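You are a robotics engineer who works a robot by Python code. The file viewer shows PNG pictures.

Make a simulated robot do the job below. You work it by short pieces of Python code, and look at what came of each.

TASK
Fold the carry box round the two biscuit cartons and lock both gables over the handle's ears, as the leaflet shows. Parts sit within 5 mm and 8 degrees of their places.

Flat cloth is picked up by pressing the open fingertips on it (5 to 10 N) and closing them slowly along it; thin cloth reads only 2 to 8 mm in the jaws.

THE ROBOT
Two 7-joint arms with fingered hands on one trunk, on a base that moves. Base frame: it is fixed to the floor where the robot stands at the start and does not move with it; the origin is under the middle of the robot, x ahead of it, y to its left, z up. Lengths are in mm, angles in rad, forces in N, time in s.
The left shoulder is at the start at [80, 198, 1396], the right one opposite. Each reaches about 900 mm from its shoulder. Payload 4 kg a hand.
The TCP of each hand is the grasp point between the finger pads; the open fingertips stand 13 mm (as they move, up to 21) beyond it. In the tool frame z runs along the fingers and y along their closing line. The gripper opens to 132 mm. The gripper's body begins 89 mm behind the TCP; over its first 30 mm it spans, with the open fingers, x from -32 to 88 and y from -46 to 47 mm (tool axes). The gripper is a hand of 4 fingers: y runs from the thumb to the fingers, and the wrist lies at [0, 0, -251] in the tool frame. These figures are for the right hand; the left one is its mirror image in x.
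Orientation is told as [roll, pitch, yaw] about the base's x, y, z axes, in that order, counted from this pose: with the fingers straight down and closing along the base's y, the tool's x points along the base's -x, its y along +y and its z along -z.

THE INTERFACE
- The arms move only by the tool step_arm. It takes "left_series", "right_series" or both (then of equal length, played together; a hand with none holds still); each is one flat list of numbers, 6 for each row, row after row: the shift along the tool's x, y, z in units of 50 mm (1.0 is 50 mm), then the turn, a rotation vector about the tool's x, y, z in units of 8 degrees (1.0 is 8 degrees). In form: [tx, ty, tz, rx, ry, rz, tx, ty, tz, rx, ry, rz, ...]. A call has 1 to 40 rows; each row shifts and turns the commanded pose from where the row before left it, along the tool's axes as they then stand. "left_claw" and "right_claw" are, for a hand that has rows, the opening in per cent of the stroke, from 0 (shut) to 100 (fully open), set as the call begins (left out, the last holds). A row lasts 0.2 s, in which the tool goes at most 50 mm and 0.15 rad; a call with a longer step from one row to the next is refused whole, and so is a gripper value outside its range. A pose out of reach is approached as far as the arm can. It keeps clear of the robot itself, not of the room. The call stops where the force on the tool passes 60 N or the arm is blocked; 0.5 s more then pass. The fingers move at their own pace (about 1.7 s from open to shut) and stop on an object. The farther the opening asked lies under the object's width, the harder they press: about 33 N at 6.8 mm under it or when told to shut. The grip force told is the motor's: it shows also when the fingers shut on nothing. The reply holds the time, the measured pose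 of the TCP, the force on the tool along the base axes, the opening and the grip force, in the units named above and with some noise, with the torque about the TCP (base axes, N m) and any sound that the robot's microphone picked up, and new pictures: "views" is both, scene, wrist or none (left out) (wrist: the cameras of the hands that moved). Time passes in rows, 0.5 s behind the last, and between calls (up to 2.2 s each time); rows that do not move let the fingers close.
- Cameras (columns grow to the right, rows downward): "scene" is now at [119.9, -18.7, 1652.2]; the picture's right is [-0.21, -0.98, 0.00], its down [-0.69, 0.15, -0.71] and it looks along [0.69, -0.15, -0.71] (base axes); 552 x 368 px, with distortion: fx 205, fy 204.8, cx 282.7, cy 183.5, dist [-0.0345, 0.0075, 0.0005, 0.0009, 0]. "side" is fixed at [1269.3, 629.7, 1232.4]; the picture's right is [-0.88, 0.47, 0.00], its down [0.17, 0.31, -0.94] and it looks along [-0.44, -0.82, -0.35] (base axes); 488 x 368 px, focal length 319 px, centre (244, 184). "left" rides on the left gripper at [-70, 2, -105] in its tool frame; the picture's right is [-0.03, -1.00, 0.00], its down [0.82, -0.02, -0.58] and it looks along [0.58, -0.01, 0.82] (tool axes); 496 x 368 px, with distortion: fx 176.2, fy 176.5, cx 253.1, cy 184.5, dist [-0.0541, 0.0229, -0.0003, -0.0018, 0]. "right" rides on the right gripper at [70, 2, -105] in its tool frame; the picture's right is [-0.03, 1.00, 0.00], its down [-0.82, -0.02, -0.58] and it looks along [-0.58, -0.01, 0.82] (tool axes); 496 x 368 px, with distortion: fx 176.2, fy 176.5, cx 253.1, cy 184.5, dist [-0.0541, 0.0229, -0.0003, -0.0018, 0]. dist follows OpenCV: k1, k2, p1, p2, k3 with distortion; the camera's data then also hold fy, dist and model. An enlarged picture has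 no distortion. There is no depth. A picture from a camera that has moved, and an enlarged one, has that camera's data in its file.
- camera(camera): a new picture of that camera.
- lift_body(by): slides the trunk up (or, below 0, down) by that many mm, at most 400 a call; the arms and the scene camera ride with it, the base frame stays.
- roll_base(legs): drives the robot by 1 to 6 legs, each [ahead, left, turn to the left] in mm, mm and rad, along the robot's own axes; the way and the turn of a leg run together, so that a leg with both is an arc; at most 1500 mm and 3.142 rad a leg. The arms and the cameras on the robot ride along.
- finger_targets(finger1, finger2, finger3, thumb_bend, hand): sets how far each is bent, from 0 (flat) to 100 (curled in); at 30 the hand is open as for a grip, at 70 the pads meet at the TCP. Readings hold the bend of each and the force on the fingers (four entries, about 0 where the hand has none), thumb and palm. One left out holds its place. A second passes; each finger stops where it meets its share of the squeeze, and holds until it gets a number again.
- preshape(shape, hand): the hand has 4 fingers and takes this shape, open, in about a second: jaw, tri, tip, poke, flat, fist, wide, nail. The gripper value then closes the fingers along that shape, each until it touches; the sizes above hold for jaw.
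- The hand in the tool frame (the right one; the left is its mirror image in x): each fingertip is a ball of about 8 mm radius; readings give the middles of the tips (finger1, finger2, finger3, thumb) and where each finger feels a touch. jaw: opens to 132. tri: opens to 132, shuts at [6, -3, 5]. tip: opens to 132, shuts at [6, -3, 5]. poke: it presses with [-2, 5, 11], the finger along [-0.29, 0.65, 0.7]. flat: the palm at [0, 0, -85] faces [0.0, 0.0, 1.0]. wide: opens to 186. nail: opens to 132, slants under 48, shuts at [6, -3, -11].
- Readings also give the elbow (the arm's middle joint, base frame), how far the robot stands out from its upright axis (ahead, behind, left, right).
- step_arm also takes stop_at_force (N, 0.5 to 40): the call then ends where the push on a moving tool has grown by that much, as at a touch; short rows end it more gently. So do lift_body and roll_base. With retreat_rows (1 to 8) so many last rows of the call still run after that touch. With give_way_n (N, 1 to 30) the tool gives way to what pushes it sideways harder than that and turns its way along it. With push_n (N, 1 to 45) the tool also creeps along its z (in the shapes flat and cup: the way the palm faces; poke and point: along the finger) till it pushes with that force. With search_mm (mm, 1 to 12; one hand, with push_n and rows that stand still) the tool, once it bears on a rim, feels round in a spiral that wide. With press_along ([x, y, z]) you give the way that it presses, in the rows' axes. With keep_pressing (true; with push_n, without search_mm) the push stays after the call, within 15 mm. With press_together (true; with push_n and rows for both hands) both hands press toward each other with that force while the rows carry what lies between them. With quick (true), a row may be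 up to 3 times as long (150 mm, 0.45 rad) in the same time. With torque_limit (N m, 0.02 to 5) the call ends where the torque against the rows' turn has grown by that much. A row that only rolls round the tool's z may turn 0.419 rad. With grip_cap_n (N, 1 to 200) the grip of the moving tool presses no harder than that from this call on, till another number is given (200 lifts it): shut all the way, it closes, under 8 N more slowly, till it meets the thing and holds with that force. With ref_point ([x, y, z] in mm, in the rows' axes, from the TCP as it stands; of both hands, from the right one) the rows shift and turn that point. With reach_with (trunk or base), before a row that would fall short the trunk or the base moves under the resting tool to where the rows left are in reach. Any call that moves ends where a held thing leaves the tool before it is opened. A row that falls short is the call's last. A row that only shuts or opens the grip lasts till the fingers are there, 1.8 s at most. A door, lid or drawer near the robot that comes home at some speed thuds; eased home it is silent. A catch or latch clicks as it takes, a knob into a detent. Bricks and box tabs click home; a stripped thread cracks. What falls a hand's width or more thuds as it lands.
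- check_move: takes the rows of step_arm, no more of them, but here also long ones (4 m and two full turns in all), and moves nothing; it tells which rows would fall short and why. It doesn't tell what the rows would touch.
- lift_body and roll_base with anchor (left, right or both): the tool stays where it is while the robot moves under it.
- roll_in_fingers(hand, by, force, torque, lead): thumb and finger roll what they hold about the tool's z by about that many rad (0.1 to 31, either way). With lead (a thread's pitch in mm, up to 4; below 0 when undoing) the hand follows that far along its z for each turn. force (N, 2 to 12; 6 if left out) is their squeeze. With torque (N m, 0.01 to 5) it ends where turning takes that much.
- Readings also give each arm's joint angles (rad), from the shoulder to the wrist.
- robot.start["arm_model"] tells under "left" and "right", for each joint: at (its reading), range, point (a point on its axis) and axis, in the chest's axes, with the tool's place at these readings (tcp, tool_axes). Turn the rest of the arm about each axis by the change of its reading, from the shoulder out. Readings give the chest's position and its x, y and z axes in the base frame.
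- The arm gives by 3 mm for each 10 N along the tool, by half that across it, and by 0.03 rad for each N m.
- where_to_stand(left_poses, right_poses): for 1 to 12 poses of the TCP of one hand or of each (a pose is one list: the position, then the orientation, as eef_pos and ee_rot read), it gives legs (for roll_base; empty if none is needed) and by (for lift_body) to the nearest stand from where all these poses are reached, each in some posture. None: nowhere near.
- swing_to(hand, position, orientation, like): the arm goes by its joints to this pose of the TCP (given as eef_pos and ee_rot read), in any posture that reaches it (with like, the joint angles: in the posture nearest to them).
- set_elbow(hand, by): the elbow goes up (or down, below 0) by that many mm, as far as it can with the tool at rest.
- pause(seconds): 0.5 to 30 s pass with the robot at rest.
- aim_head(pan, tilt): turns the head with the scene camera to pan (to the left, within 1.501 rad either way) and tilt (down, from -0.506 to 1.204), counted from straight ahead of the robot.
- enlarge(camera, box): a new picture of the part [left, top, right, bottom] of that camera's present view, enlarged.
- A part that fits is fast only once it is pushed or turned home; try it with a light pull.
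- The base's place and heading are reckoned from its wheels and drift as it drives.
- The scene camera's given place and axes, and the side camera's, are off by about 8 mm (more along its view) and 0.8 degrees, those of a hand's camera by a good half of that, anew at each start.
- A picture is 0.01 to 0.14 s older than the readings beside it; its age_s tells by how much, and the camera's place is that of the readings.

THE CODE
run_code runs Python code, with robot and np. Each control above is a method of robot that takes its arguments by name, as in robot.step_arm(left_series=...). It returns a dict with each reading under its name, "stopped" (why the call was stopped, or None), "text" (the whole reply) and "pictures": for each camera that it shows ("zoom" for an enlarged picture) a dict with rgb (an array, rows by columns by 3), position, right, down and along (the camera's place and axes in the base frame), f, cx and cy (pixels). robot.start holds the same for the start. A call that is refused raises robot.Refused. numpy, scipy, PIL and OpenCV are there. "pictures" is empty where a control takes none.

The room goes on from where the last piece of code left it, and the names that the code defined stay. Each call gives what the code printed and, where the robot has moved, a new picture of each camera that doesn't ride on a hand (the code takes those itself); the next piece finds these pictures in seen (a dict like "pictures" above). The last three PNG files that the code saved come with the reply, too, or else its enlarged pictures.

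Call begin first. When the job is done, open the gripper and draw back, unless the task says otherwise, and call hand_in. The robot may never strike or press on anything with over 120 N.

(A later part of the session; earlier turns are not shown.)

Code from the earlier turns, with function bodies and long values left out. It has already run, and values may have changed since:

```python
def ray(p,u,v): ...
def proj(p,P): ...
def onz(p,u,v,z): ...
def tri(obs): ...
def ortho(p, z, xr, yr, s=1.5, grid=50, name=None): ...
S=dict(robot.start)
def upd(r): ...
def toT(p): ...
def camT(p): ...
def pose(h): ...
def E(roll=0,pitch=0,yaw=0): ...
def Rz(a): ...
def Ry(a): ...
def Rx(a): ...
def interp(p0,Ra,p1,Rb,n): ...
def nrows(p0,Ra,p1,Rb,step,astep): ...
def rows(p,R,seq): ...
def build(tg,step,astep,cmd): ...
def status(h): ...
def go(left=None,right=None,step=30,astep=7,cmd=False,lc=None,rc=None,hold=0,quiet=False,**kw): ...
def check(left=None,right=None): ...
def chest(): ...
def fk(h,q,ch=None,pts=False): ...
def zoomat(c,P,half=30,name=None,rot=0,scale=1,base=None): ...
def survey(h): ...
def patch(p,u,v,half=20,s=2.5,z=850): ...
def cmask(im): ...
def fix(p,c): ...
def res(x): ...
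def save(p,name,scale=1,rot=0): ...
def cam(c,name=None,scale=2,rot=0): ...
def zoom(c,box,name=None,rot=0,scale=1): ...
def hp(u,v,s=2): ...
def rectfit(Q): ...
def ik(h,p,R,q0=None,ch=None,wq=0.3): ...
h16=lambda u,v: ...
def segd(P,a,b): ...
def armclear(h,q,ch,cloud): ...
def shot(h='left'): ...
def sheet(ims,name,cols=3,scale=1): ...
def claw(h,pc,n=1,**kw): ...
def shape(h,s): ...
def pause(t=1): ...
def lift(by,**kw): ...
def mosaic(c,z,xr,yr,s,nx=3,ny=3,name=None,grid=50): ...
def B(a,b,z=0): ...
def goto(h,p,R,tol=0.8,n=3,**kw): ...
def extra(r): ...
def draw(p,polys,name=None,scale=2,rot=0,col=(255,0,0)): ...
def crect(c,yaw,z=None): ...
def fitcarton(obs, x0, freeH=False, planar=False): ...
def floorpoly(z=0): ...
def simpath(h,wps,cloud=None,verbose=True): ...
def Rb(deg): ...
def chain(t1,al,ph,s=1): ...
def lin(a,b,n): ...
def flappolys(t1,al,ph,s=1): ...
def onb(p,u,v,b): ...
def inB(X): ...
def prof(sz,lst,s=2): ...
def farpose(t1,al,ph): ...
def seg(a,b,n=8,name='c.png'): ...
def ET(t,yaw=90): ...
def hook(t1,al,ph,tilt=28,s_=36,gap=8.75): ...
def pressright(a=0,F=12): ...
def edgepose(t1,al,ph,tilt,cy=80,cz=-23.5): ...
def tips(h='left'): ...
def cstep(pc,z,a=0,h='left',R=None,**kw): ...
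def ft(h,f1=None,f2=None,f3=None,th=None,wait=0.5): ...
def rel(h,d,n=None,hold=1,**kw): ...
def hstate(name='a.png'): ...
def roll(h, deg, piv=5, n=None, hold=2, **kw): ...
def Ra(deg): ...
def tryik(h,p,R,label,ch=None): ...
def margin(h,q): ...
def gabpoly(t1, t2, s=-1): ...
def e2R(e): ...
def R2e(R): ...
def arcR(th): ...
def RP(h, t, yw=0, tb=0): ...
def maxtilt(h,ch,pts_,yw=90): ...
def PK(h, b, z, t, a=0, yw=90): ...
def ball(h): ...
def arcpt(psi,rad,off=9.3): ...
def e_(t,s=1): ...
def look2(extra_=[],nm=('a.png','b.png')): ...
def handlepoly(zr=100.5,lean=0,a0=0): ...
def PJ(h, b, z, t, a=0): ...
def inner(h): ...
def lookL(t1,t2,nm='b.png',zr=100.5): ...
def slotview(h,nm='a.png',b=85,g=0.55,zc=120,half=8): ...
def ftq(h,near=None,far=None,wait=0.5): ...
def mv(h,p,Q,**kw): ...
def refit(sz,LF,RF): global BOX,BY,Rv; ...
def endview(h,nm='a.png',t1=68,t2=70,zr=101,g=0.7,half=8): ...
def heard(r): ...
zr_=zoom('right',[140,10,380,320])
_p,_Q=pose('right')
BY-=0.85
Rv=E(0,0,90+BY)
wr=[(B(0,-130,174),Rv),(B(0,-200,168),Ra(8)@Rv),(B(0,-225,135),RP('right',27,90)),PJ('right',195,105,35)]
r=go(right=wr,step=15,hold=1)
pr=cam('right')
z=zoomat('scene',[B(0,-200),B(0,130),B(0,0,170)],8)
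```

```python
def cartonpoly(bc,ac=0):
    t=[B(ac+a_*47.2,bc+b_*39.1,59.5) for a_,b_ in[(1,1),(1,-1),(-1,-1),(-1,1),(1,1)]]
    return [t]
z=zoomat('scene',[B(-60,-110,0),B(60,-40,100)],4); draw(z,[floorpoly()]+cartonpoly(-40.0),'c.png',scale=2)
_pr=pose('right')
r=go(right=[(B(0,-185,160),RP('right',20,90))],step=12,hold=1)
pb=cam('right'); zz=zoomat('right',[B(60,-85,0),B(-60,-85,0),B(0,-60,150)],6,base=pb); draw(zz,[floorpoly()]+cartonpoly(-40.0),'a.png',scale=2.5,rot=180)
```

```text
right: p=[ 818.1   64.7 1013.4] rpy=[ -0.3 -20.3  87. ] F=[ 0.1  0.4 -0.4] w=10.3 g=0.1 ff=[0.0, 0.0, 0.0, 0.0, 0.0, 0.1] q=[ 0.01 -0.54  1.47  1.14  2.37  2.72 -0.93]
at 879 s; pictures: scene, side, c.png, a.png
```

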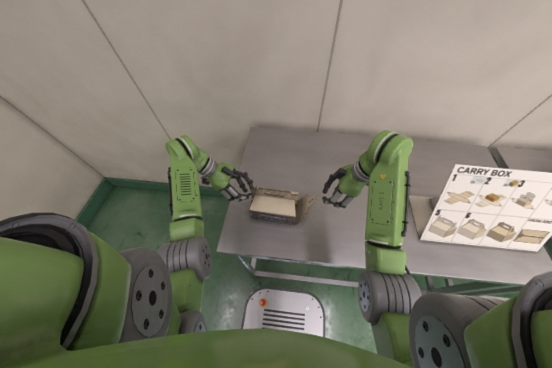

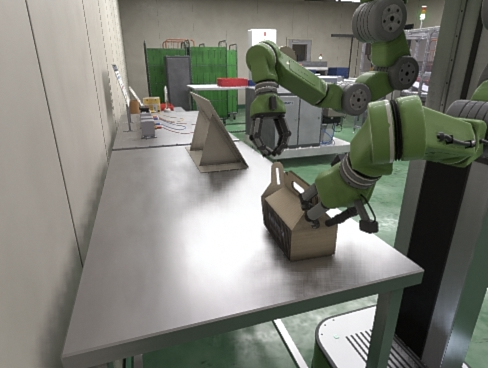

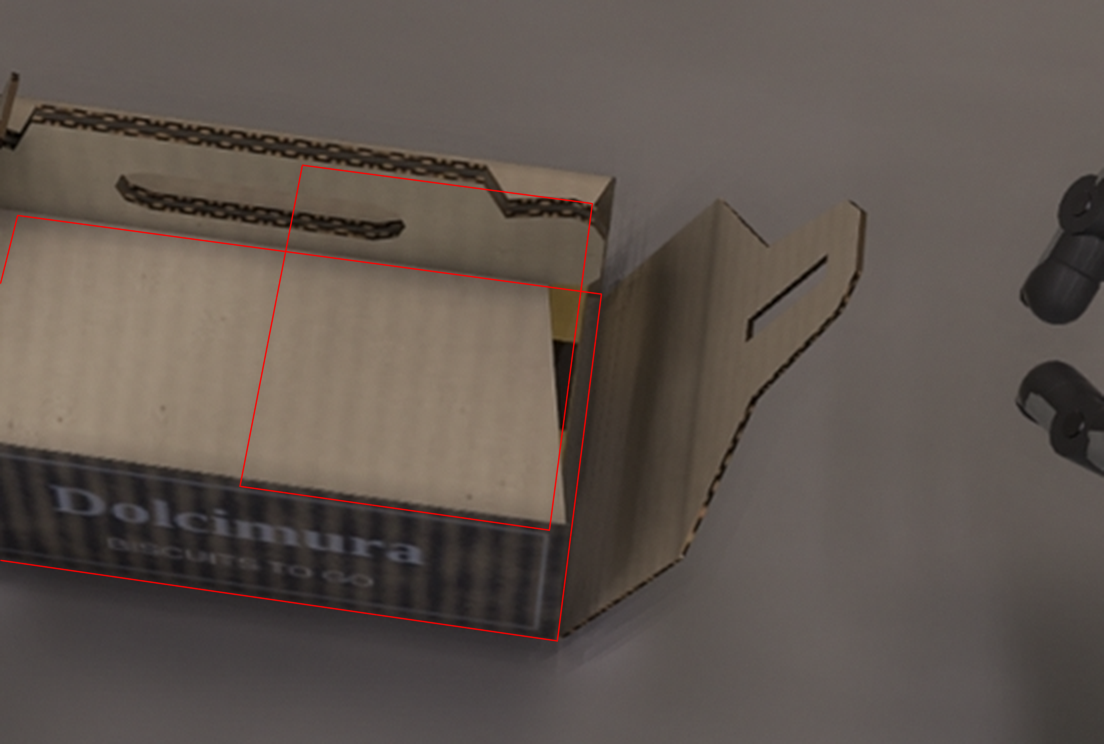

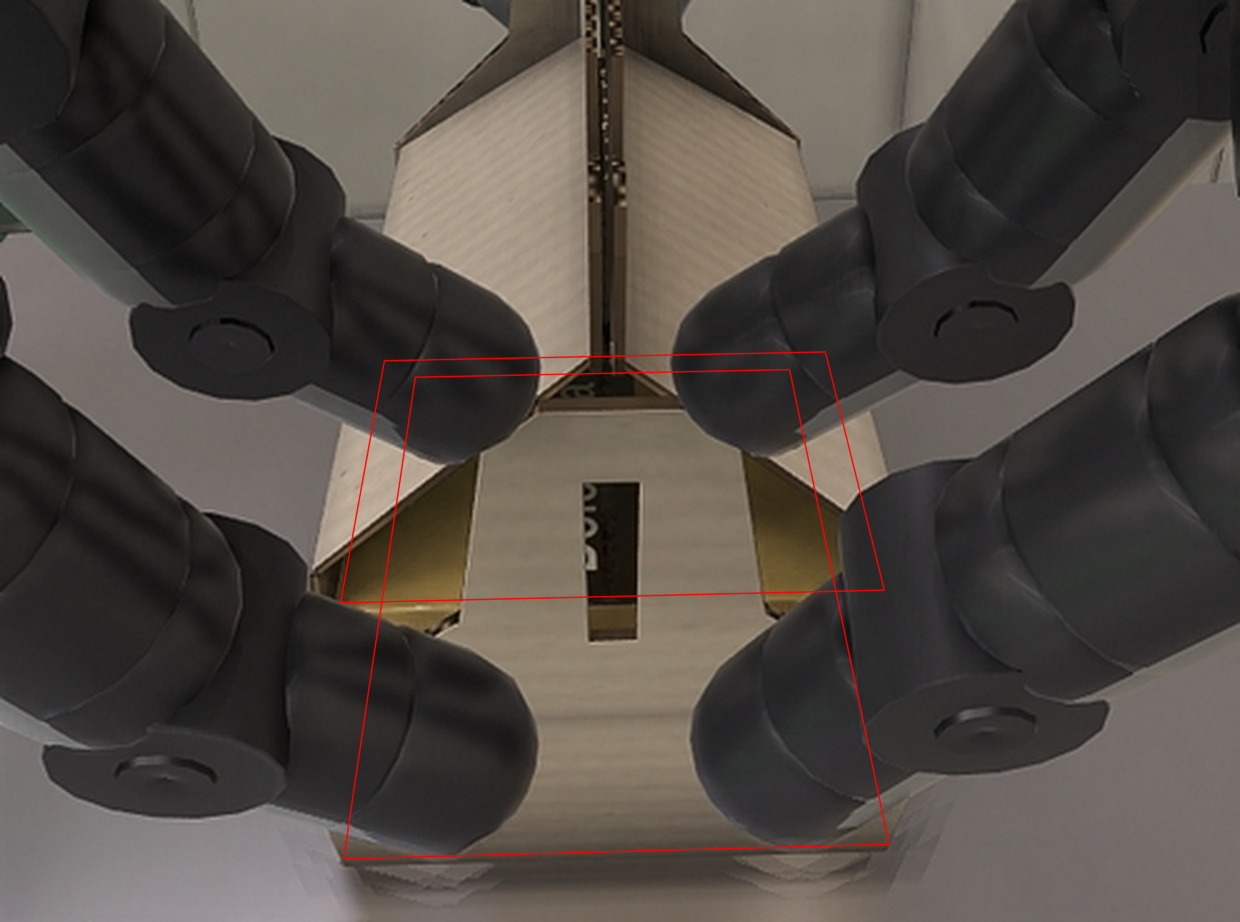

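```python
r=go(right=[(B(0,-215,135),RP('right',28,90)),PJ('right',185,103,35),PJ('right',150,90,35),PJ('right',135,86,35)],step=10,hold=1)
r=rel('left',[0,-1.2,0],n=2); print(heard(r),S['left_finger forces'])
r=claw('left',0,n=8,grip_cap_n=5); status('left'); print(heard(r)); tips('left')
r=go(right=[PJ('right',120,86,35),PJ('right',106,87,35)],step=4,hold=1); print(inner('right'))
zz=slotview('right','a.png')
zz=slotview('left','b.png',b=72,half=12)
z=zoomat('scene',[B(0,-130),B(0,130),B(0,0,160)],8); draw(z,handlepoly(),'c.png',scale=2)
```

```text
right: p=[819.4  96.1 930.9] rpy=[  0.1 -34.7  87.5] F=[-0.1  0.2 -0.1] w=10.3 g=0.0 ff=[0.0, 0.1, 0.0, 0.0, 0.1, 0.0] q=[ 0.08 -0.4   1.    1.34  2.86  2.43 -0.73]
[] [0.1, 0.4, 0.1, 0.0, 0.2, 0.1]
left: p=[832.8 348.9 958.8] rpy=[ 0.  39.8 87.8] F=[ 0.4  0.2 -1.6] w=1.0 g=4.8 ff=[0.1, 4.3, 4.3, 0.1, 0.1, 0.0] q=[ 0.34 -0.37  1.39  0.79  2.74  2.65 -1.25]
[]
[[-7.0, 110.7, 92.5], [-6.3, 82.5, 115.2], [9.4, 84.0, 115.3], [5.3, 111.4, 92.8]]
right: p=[820.3 125.  930.7] rpy=[  0.2 -35.2  86.7] F=[ 0.1 -1.4  0. ] w=10.3 g=0.0 ff=[0.0, 0.0, 0.2, 0.0, 0.1, 0.0] q=[-0.   -0.32  0.85  1.46  2.88  2.4  -0.61]
[  -0.75 -106.66   85.42]
cam [   0.6 -244.5  130.6] px/mm 13.73
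cam [  1.8 224.  142.4] px/mm 13.15
at 887 s; pictures: scene, side, a.png, b.png, c.png
```

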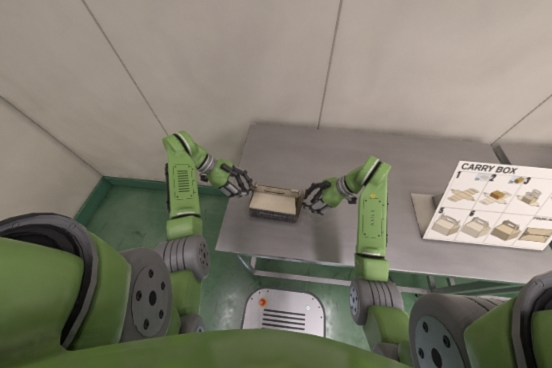

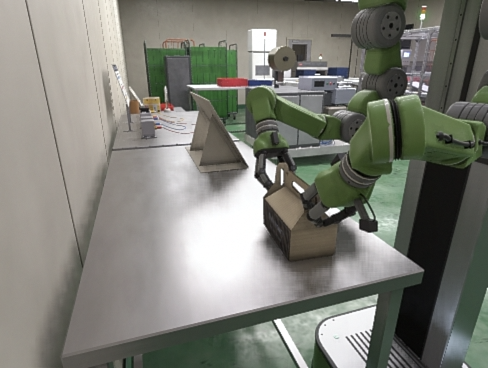

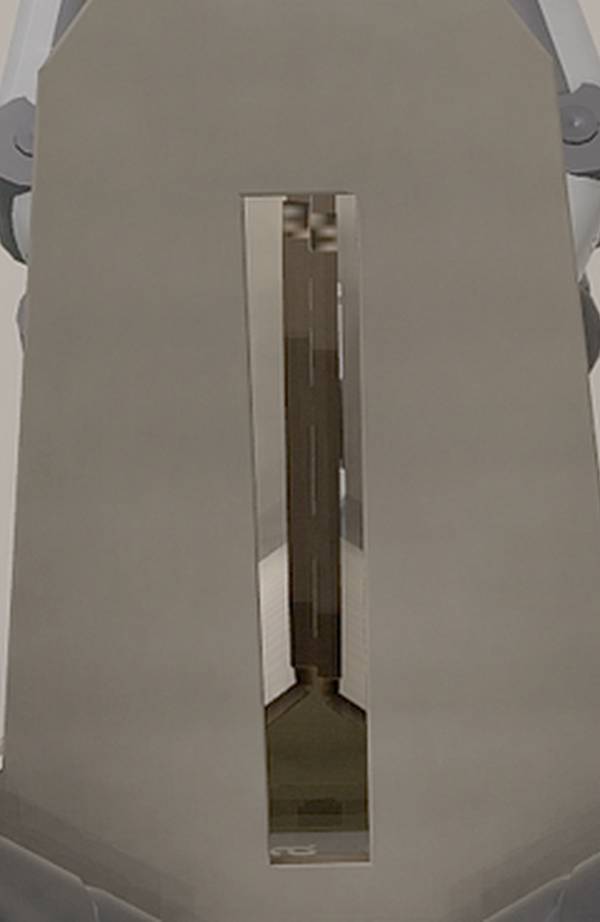

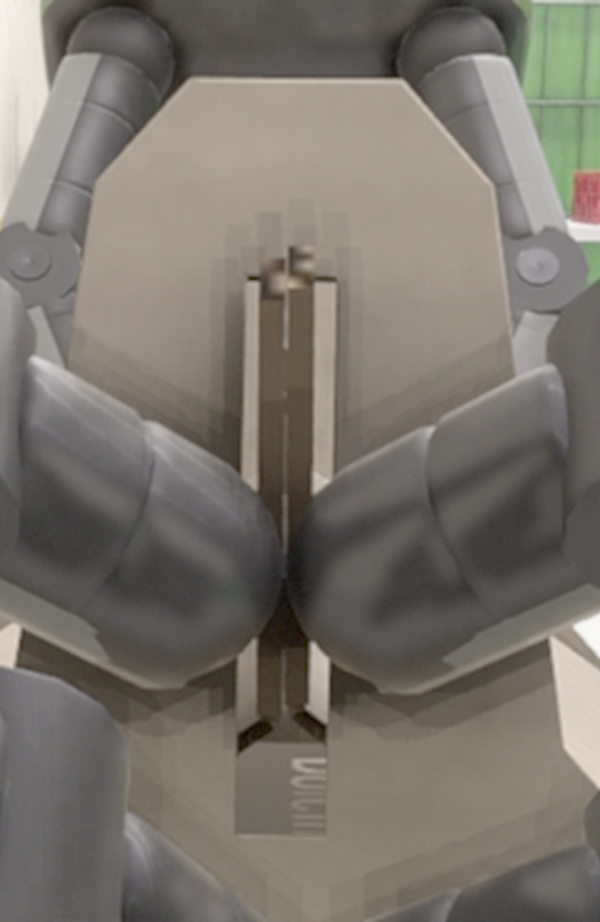

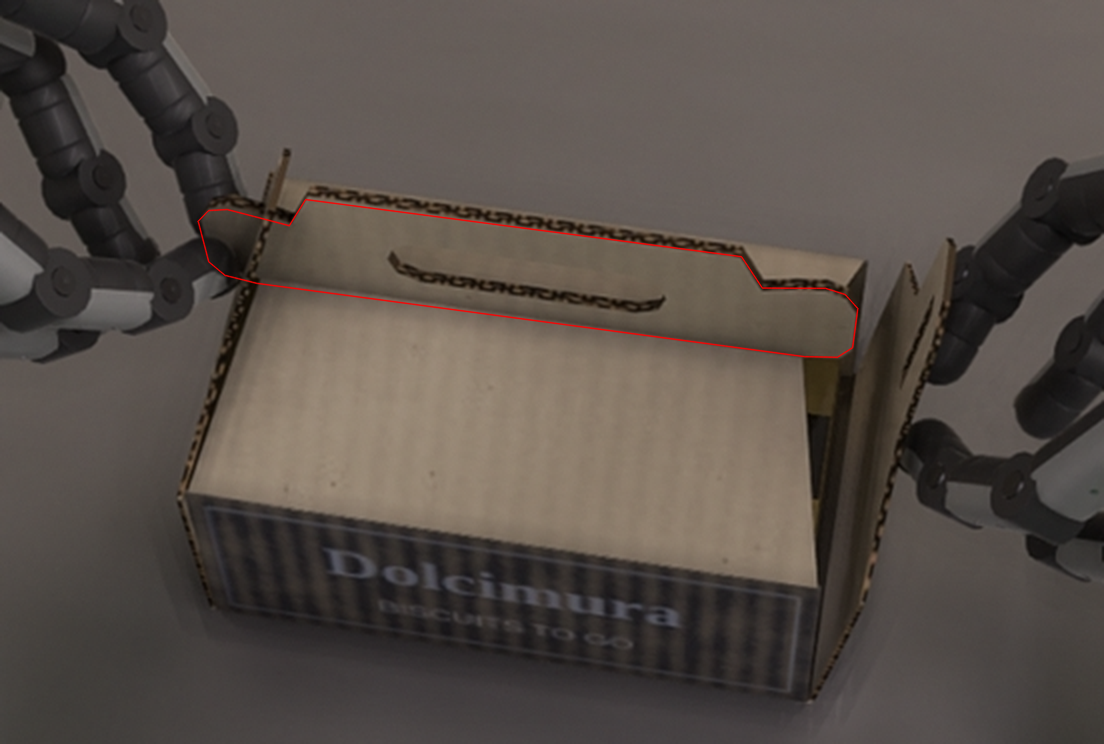

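```python
r=rel('right',[0,8,1.5],n=6,stop_at_force=4); print(inner('right').round(1),S['right_finger forces'],heard(r))
zz=slotview('right','a.png')
for i in range(3):
    r=rel('right',[0,2,0],n=2,hold=0,stop_at_force=4); print(inner('right').round(1),S['right_finger forces'],heard(r))
    if r['stopped'] or sum(S['right_finger forces'])>1.2: break
zz=slotview('right','b.png')
z=zoomat('scene',[B(0,-130),B(0,130),B(0,0,160)],8); draw(z,handlepoly(),'c.png',scale=2)
```

```text
[  2.8 -98.5  87.8] [0.1, 0.0, 0.3, 0.0, 0.1, 0.1] []
cam [   0.5 -236.4  131.8] px/mm 13.99
[  0.9 -96.4  86.9] [0.1, 0.1, 0.2, 0.1, 0.0, 0.1] []
[  1.2 -93.6  87.6] [0.0, 0.0, 0.3, 0.1, 0.0, 0.0] []
[  0.5 -92.2  86.2] [0.0, 0.4, 1.4, 0.0, 0.0, 0.0] []
cam [  -0.3 -231.7  130.8] px/mm 14.04
at 891 s; pictures: scene, side, a.png, b.png, c.png
```

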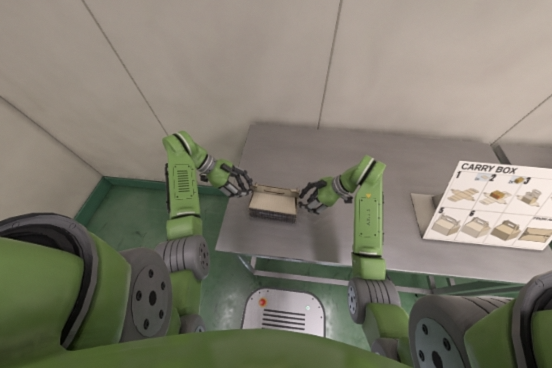

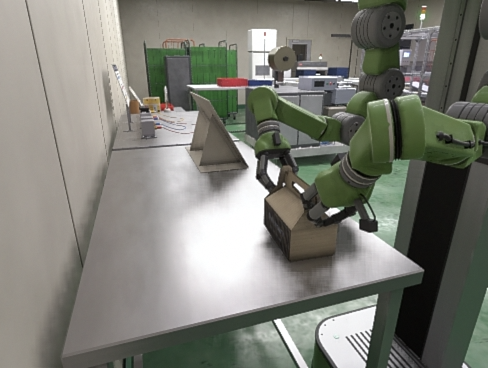

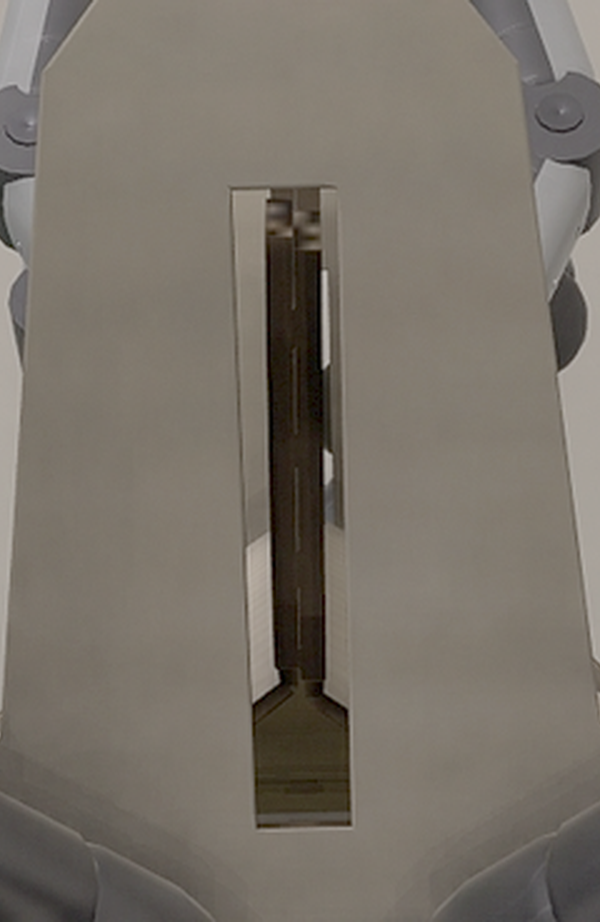

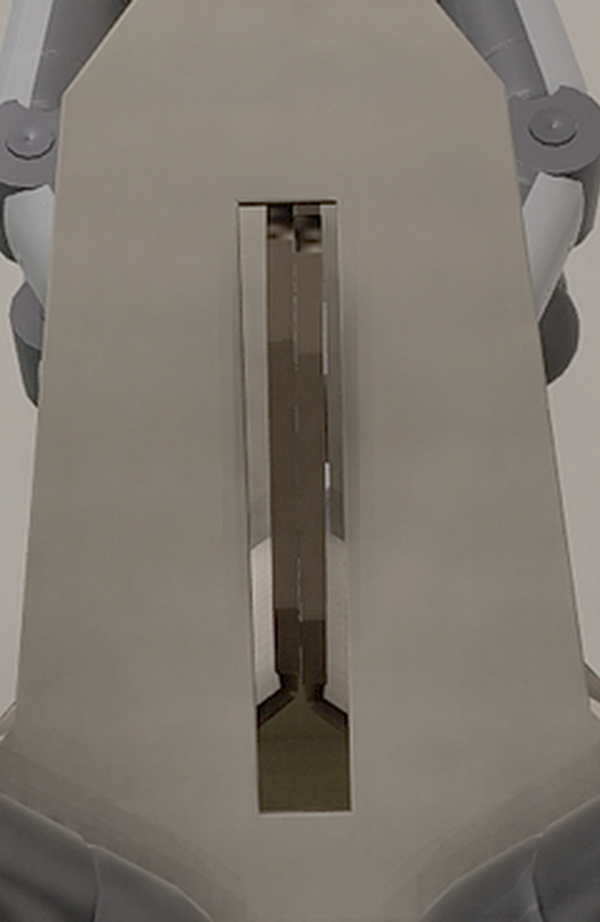

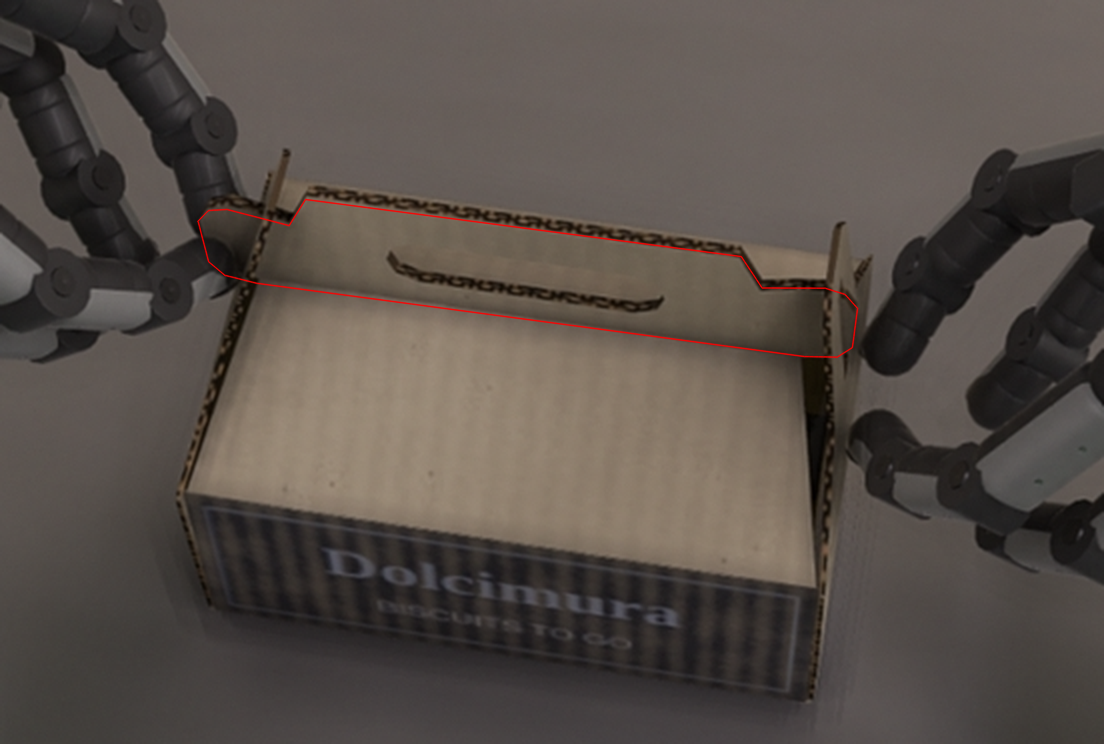

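```python
r=rel('right',[0,-0.5,6],n=4); print(inner('right').round(1),S['right_finger forces'],heard(r))
r=rel('right',[0,3.5,23],n=11,stop_at_force=4); print(inner('right').round(1),S['right_finger forces'],heard(r))
for i in range(5):
    r=rel('right',[0,1.7,0],n=2,hold=0,stop_at_force=4); print(inner('right').round(1),S['right_finger forces'],heard(r))
    if r['stopped'] or sum(S['right_finger forces'])>2.5: break
status('left')
zz=slotview('right','b.png',b=72,half=12)
z=zoomat('scene',[B(0,-130),B(0,130),B(0,0,160)],8); draw(z,handlepoly(),'c.png',scale=2)
```

```text
[  0.4 -93.   94.3] [0.0, 0.0, 0.5, 0.0, 0.1, 0.1] []
[  1.7 -90.3 116.9] [0.0, 0.8, 0.0, 0.1, 0.0, 0.0] []
[  1.8 -89.8 116.9] [0.1, 1.0, 1.4, 0.0, 0.1, 0.0] []
left: p=[832.7 349.5 958.9] rpy=[ 0.  39.8 87.8] F=[ 0.2  3.6 -0.5] w=0.9 g=5.2 ff=[0.0, 5.0, 4.6, 0.0, 0.0, 0.0] q=[ 0.35 -0.37  1.39  0.79  2.74  2.65 -1.25]
cam [   0.3 -228.1  161.9] px/mm 13.25
at 895 s; pictures: scene, side, b.png, c.png
```

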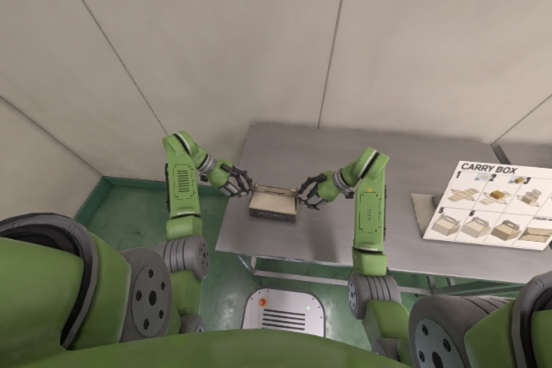

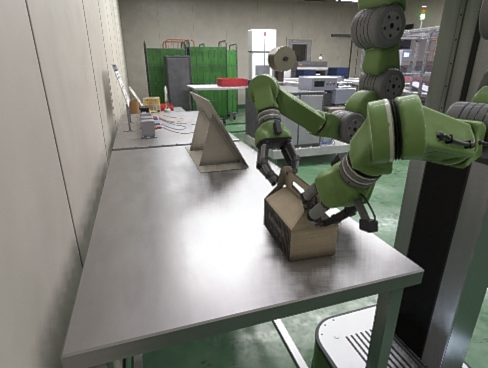

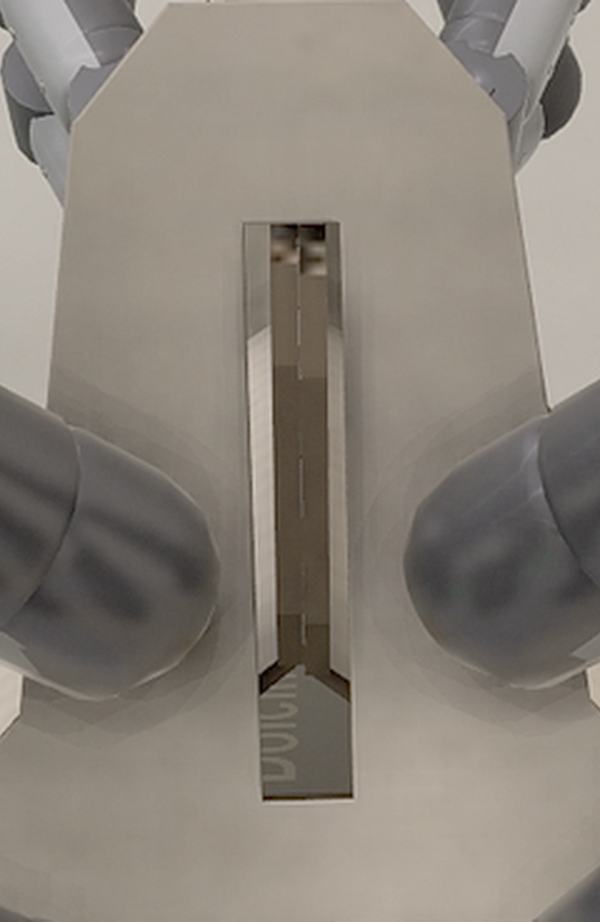

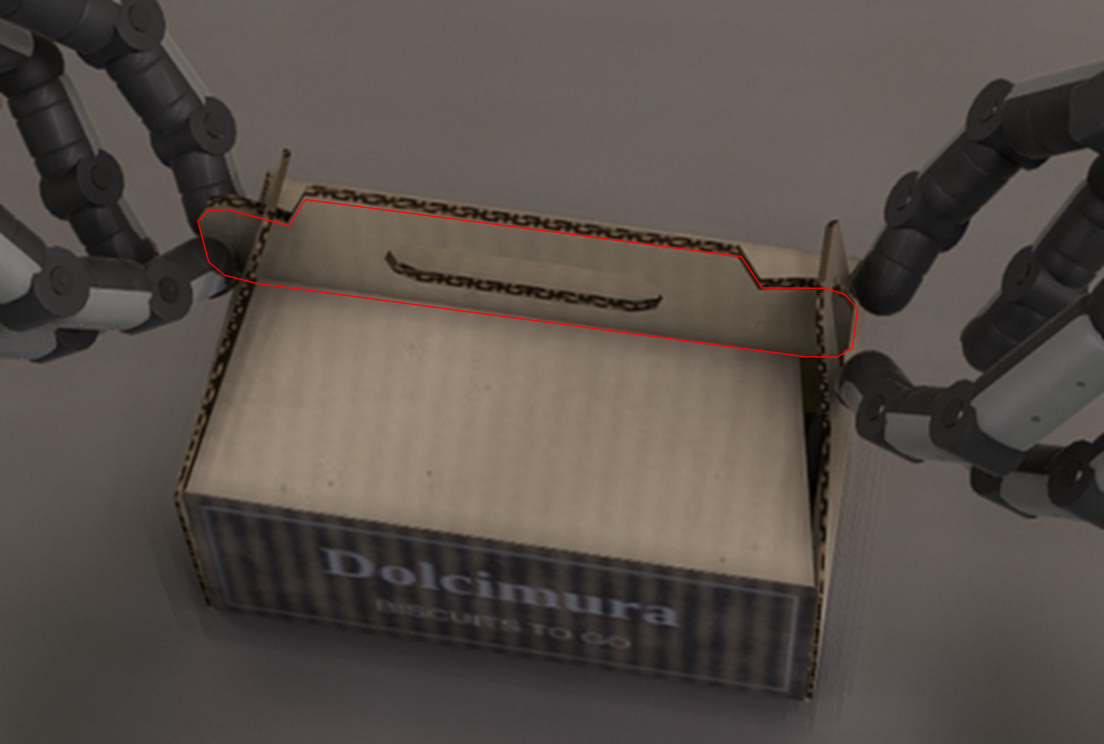

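```python
r=rel('left',[0,0,-1.2],n=2); print(S['right_finger forces'],heard(r)); status('left')
for i in range(6):
    r=rel('right',[0,1.5,0],n=2,hold=0,stop_at_force=5); print(inner('right').round(1),S['right_finger forces'],heard(r))
    if r['stopped'] or sum(S['right_finger forces'])>3.5 or heard(r): break
status('left')
zz=slotview('right','b.png',b=72,half=12)
z=zoomat('scene',[B(0,-130),B(0,130),B(0,0,160)],8); draw(z,handlepoly(),'c.png',scale=2)
```

```text
>> heard: click
[0.0, 1.0, 2.6, 0.0, 0.0, 0.0] ['heard: click']
left: p=[832.3 350.5 959.9] rpy=[ 0.  39.8 87.8] F=[-1.   2.4 -0.1] w=0.9 g=4.5 ff=[0.0, 5.4, 4.5, 0.1, 0.0, 0.1] q=[ 0.35 -0.37  1.38  0.79  2.74  2.65 -1.25]
[  1.1 -88.  117.9] [0.0, 1.6, 3.8, 0.0, 0.0, 0.0] []
left: p=[832.5 351.  959.9] rpy=[ 0.  39.8 87.8] F=[-0.2  4.8  2.4] w=0.9 g=5.2 ff=[0.0, 6.9, 4.7, 0.0, 0.0, 0.1] q=[ 0.35 -0.37  1.38  0.79  2.74  2.65 -1.25]
cam [  -1.5 -225.8  161. ] px/mm 13.33
at 897 s; pictures: scene, side, b.png, c.png
```

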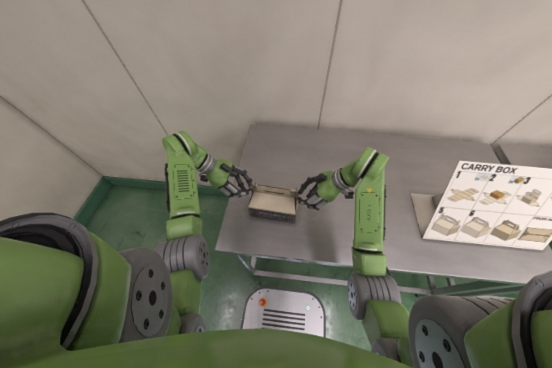

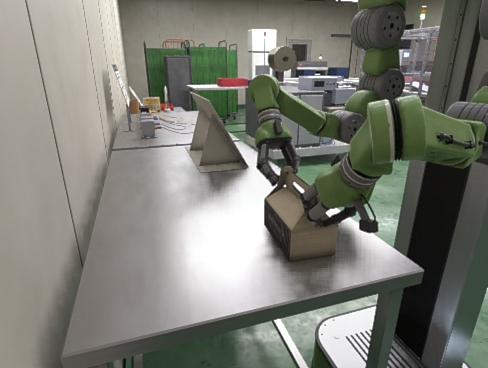

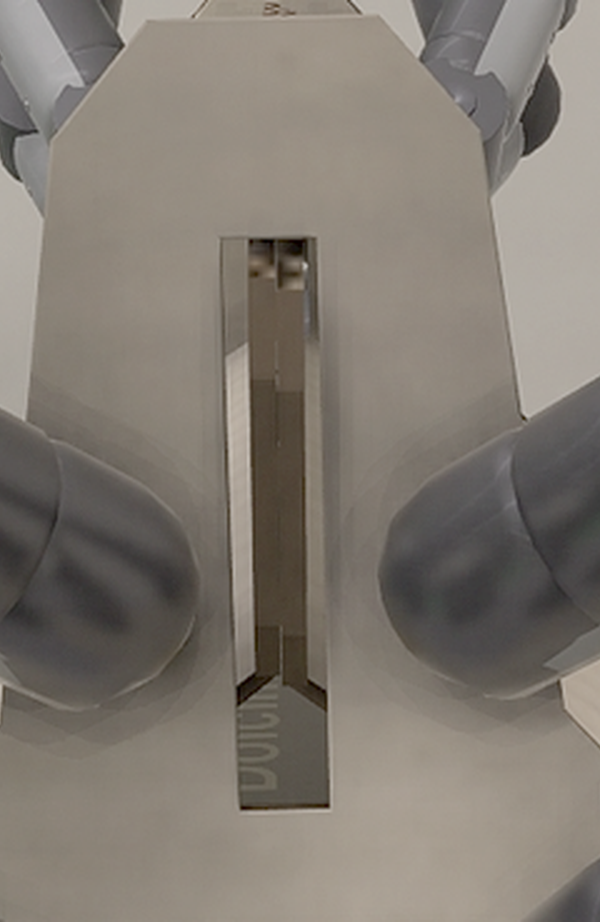

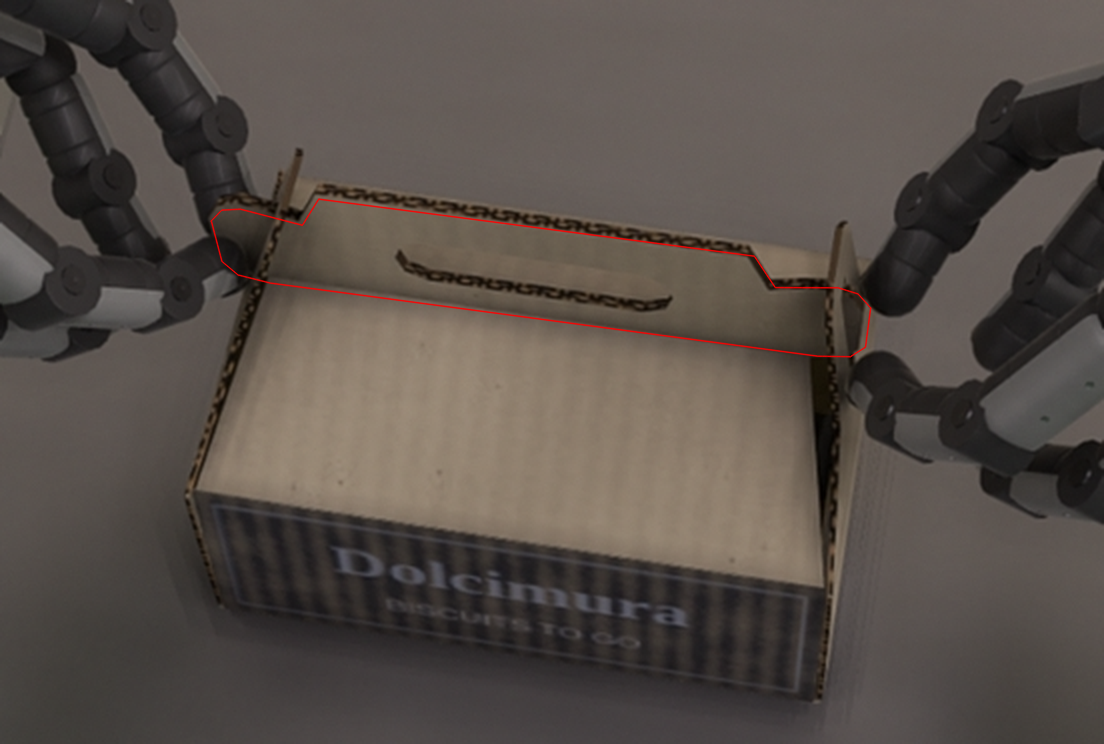

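```python
r=rel('right',[0,-4,0],n=4); print(inner('right').round(1),S['right_finger forces'],heard(r))
zz=slotview('right','a.png',b=72,half=12)
r=rel('left',[0,0,-2.2],n=3); print(S['right_finger forces'],heard(r)); status('left')
zz=slotview('right','b.png',b=72,half=12)
z=zoomat('scene',[B(0,-100,100),B(0,-50,150)],6); draw(z,handlepoly(),'c.png',scale=2)
```

```text
[ -0.7 -88.7 117.7] [0.1, 0.0, 0.2, 0.0, 0.1, 0.1] []
cam [   0.  -227.9  160.4] px/mm 13.18
[0.1, 0.0, 0.4, 0.0, 0.1, 0.0] []
left: p=[832.8 350.8 957.8] rpy=[-0.2 40.5 88. ] F=[-0.5  3.7  6.7] w=1.0 g=4.9 ff=[0.0, 8.3, 5.1, 0.1, 0.0, 0.0] q=[ 0.35 -0.37  1.37  0.8   2.76  2.64 -1.24]
cam [  -0.3 -228.2  160.5] px/mm 13.15
at 899 s; pictures: scene, side, a.png, b.png, c.png
```

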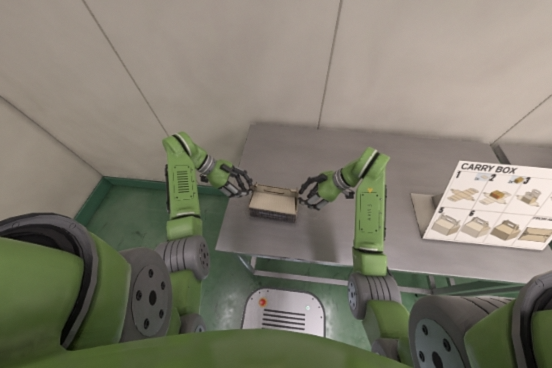

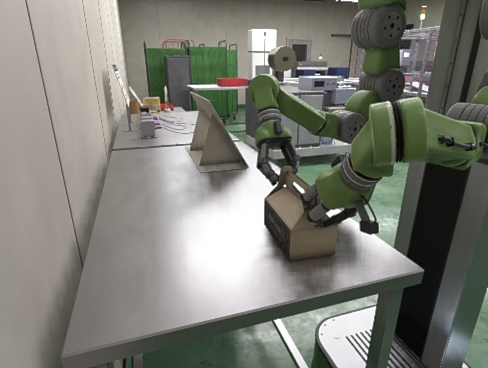

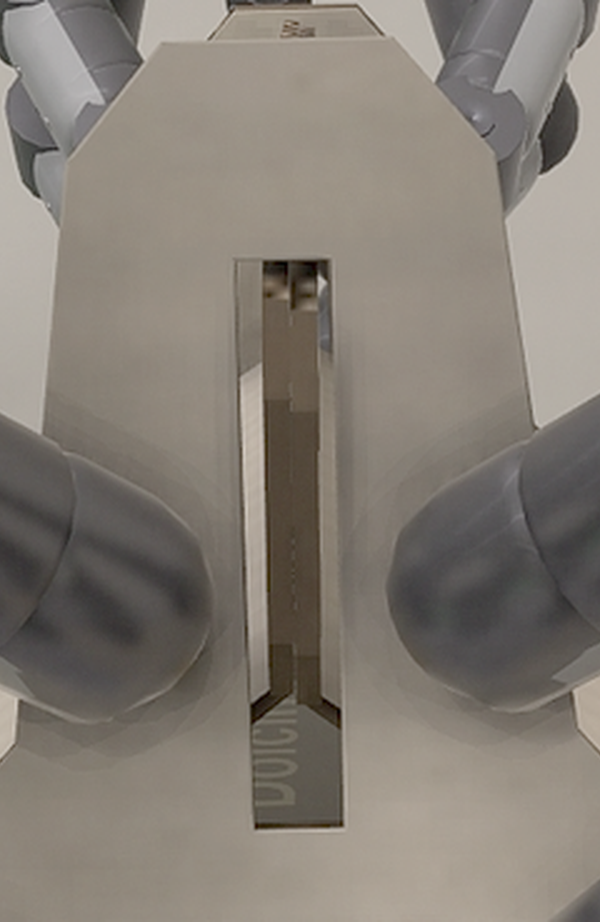

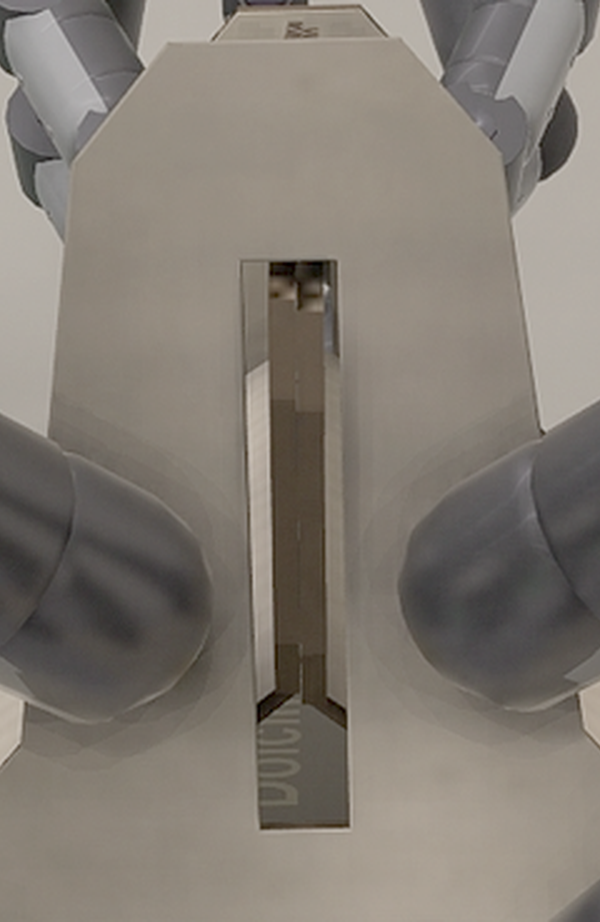

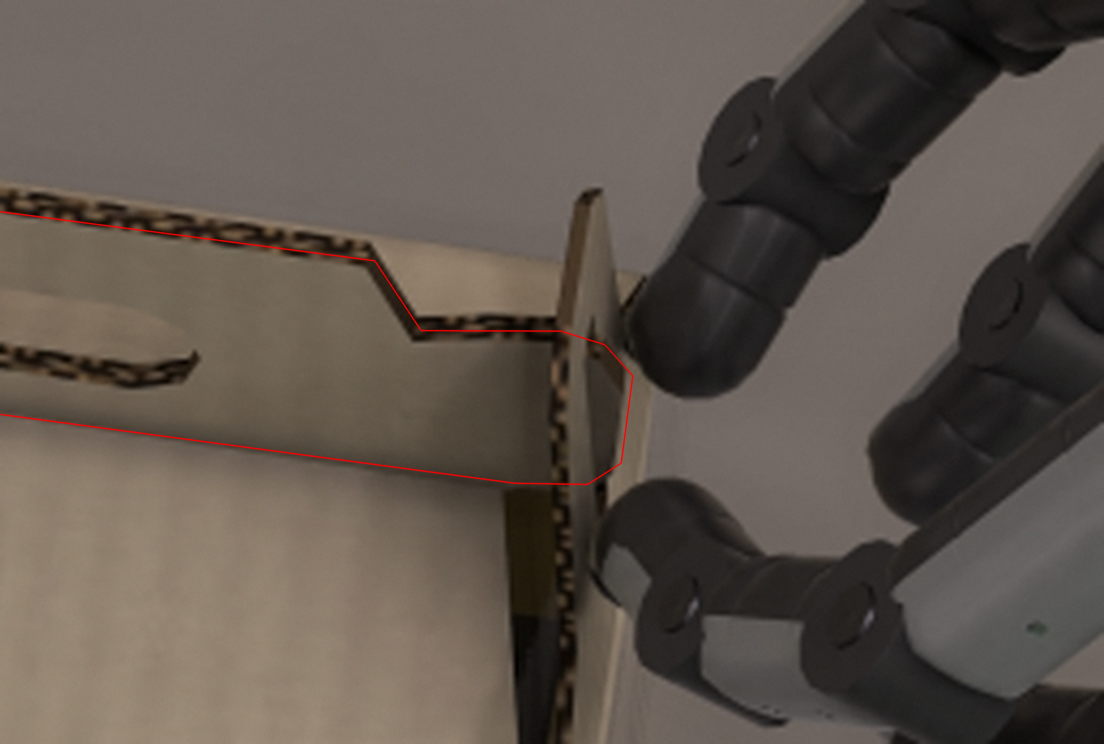

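```python
r=rel('left',[0,0.5,3],n=3); status('left'); print(heard(r))
r=claw('left',9,n=5); status('left'); print(heard(r),S['right_finger forces'])
zz=slotview('right','a.png',b=72,half=12)
zz=slotview('left','b.png',b=72,half=12)
z=zoomat('scene',[B(0,-130),B(0,130),B(0,0,160)],8); draw(z,handlepoly(),'c.png',scale=2)
```

```text
left: p=[833.7 351.3 958.9] rpy=[-0.1 40.1 88.4] F=[-0.5  0.5  2.1] w=0.9 g=5.6 ff=[0.1, 5.5, 4.5, 0.1, 0.0, 0.1] q=[ 0.35 -0.37  1.38  0.8   2.76  2.65 -1.24]
[]
left: p=[834.  351.6 959.3] rpy=[-0.1 40.1 88.4] F=[-1.1  0.8  1.7] w=11.0 g=0.2 ff=[0.0, 2.2, 0.1, 0.0, 0.0, 0.0] q=[ 0.35 -0.37  1.38  0.8   2.76  2.65 -1.24]
[] [0.0, 0.3, 0.4, 0.0, 0.0, 0.1]
cam [   0.1 -228.   160.5] px/mm 13.17
cam [  1.4 226.7 142.5] px/mm 13.05
at 902 s; pictures: scene, side, a.png, b.png, c.png
```

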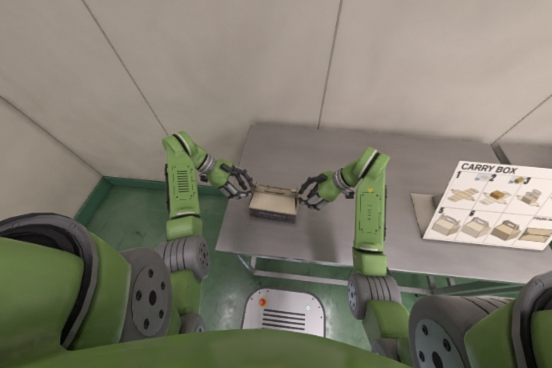

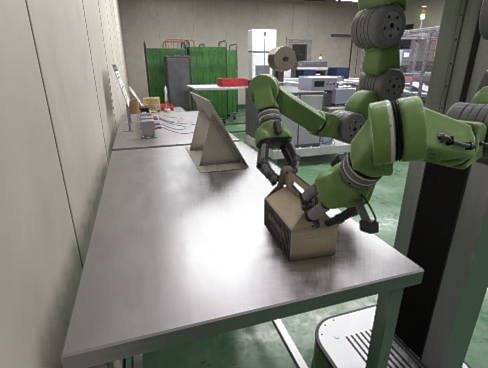

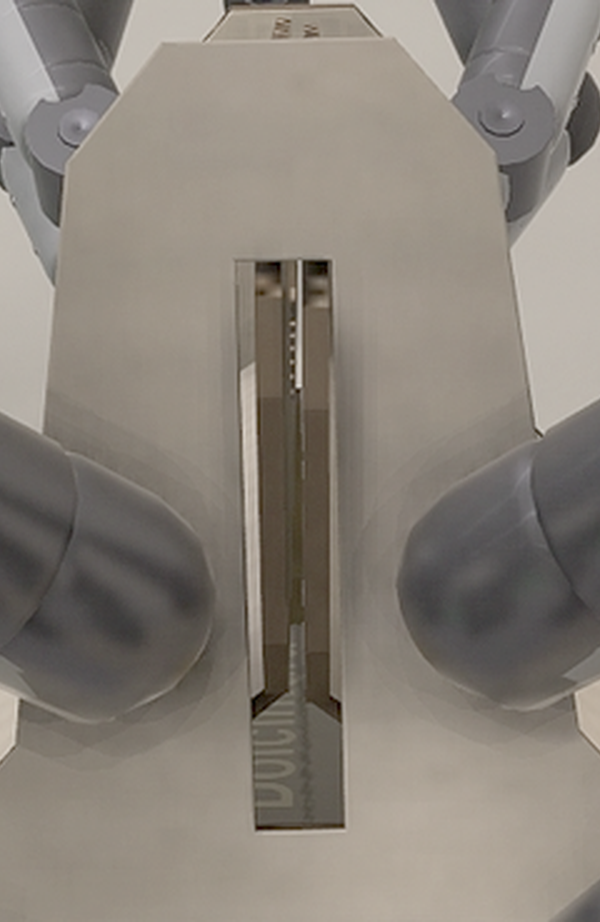

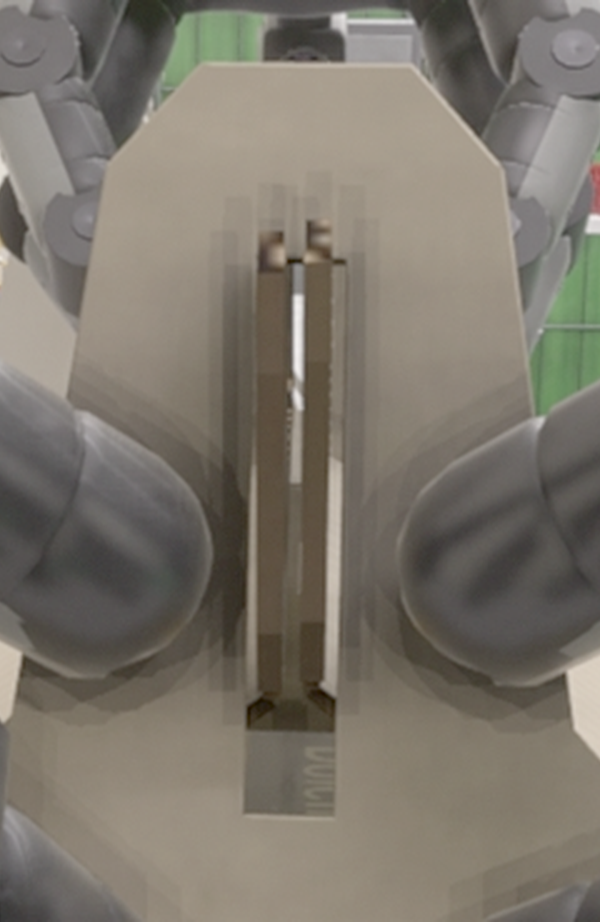

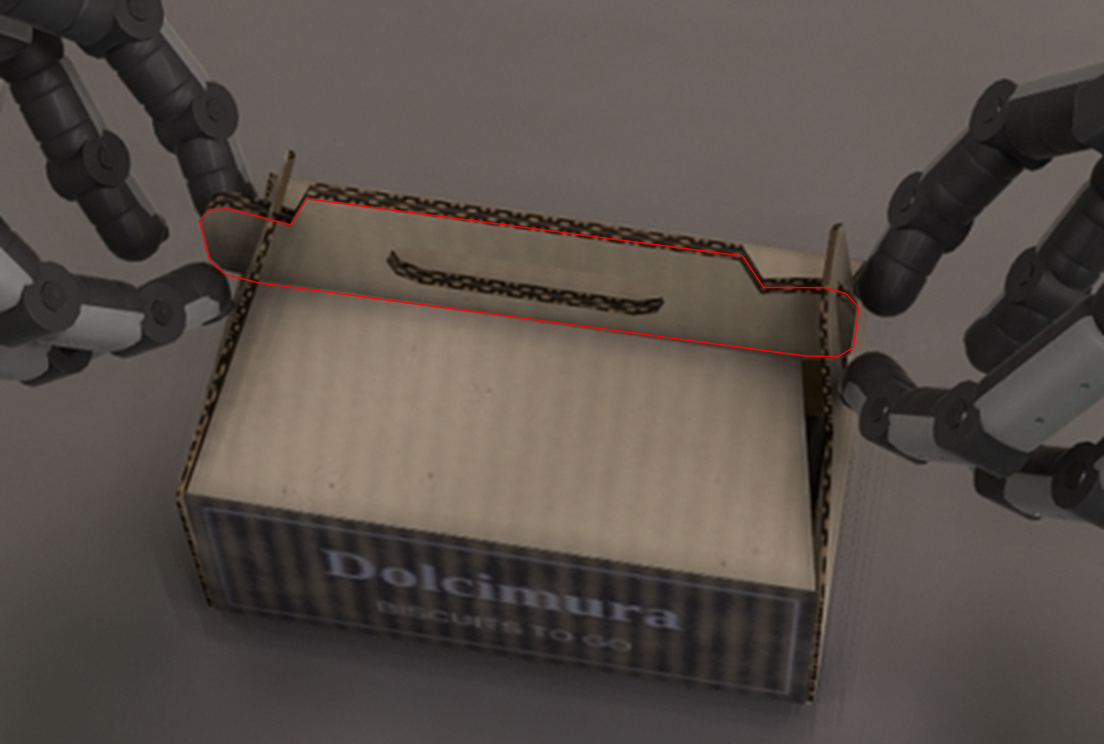

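```python
r=rel('left',[0,25,0],n=10); print(heard(r),S['right_finger forces'])
wl=[(B(0,140,165),RP('left',25,90)),(B(0,100,178),RP('left',12,90)),(B(0,12,176),RP('left',0,90))]
check(left=wl+[(B(0,12,158),RP('left',0,90))])
r=go(left=wl,step=12,lc=0,hold=2); tips('left')
pb=cam('left'); zz=zoomat('left',[B(30,60,100),B(-30,60,100),B(0,-60,150)],15,base=pb); draw(zz,handlepoly(102),'a.png',scale=2.5,rot=180)
z=zoomat('scene',[B(0,-130),B(0,130),B(0,0,160)],8); draw(z,handlepoly(),'c.png',scale=2)
sz=zoomat('side',[B(0,-100),B(0,120),B(0,0,190)],12); draw(sz,[floorpoly()],'b.png',scale=2)
```

```text
[] [0.0, 0.2, 0.2, 0.1, 0.0, 0.1]
left hand would fall short: row 1, 2, 3 (row 1: joint 3, 6 at its end (1 is at the shoulder); short by 5.0 mm and 0.017 rad; another posture of the arm reaches the last pose; with reach_with the robot looks for a place from which the rows are in reach)
left fingertips at the last pose, as now bent (base frame): [[851.0, 131.0, 1005.0], [843.0, 96.0, 1005.0], [870.0, 90.0, 1005.0], [879.0, 125.0, 1005.0]]
left: p=[ 834.5  357.1 1024.5] rpy=[-0.5 15.5 87.1] F=[ 0.5  0.8 -0.4] w=0.1 g=5.2 ff=[0.0, 0.0, 0.0, 0.0, 0.0, 0.0] q=[ 0.13 -0.48  1.68  0.83  2.16  2.85 -1.33]
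[[-6.1, 125.4, 163.3], [-5.3, 89.3, 172.2], [6.6, 89.6, 172.4], [6.5, 124.4, 163.4]]
at 906 s; pictures: scene, side, a.png, c.png, b.png
```

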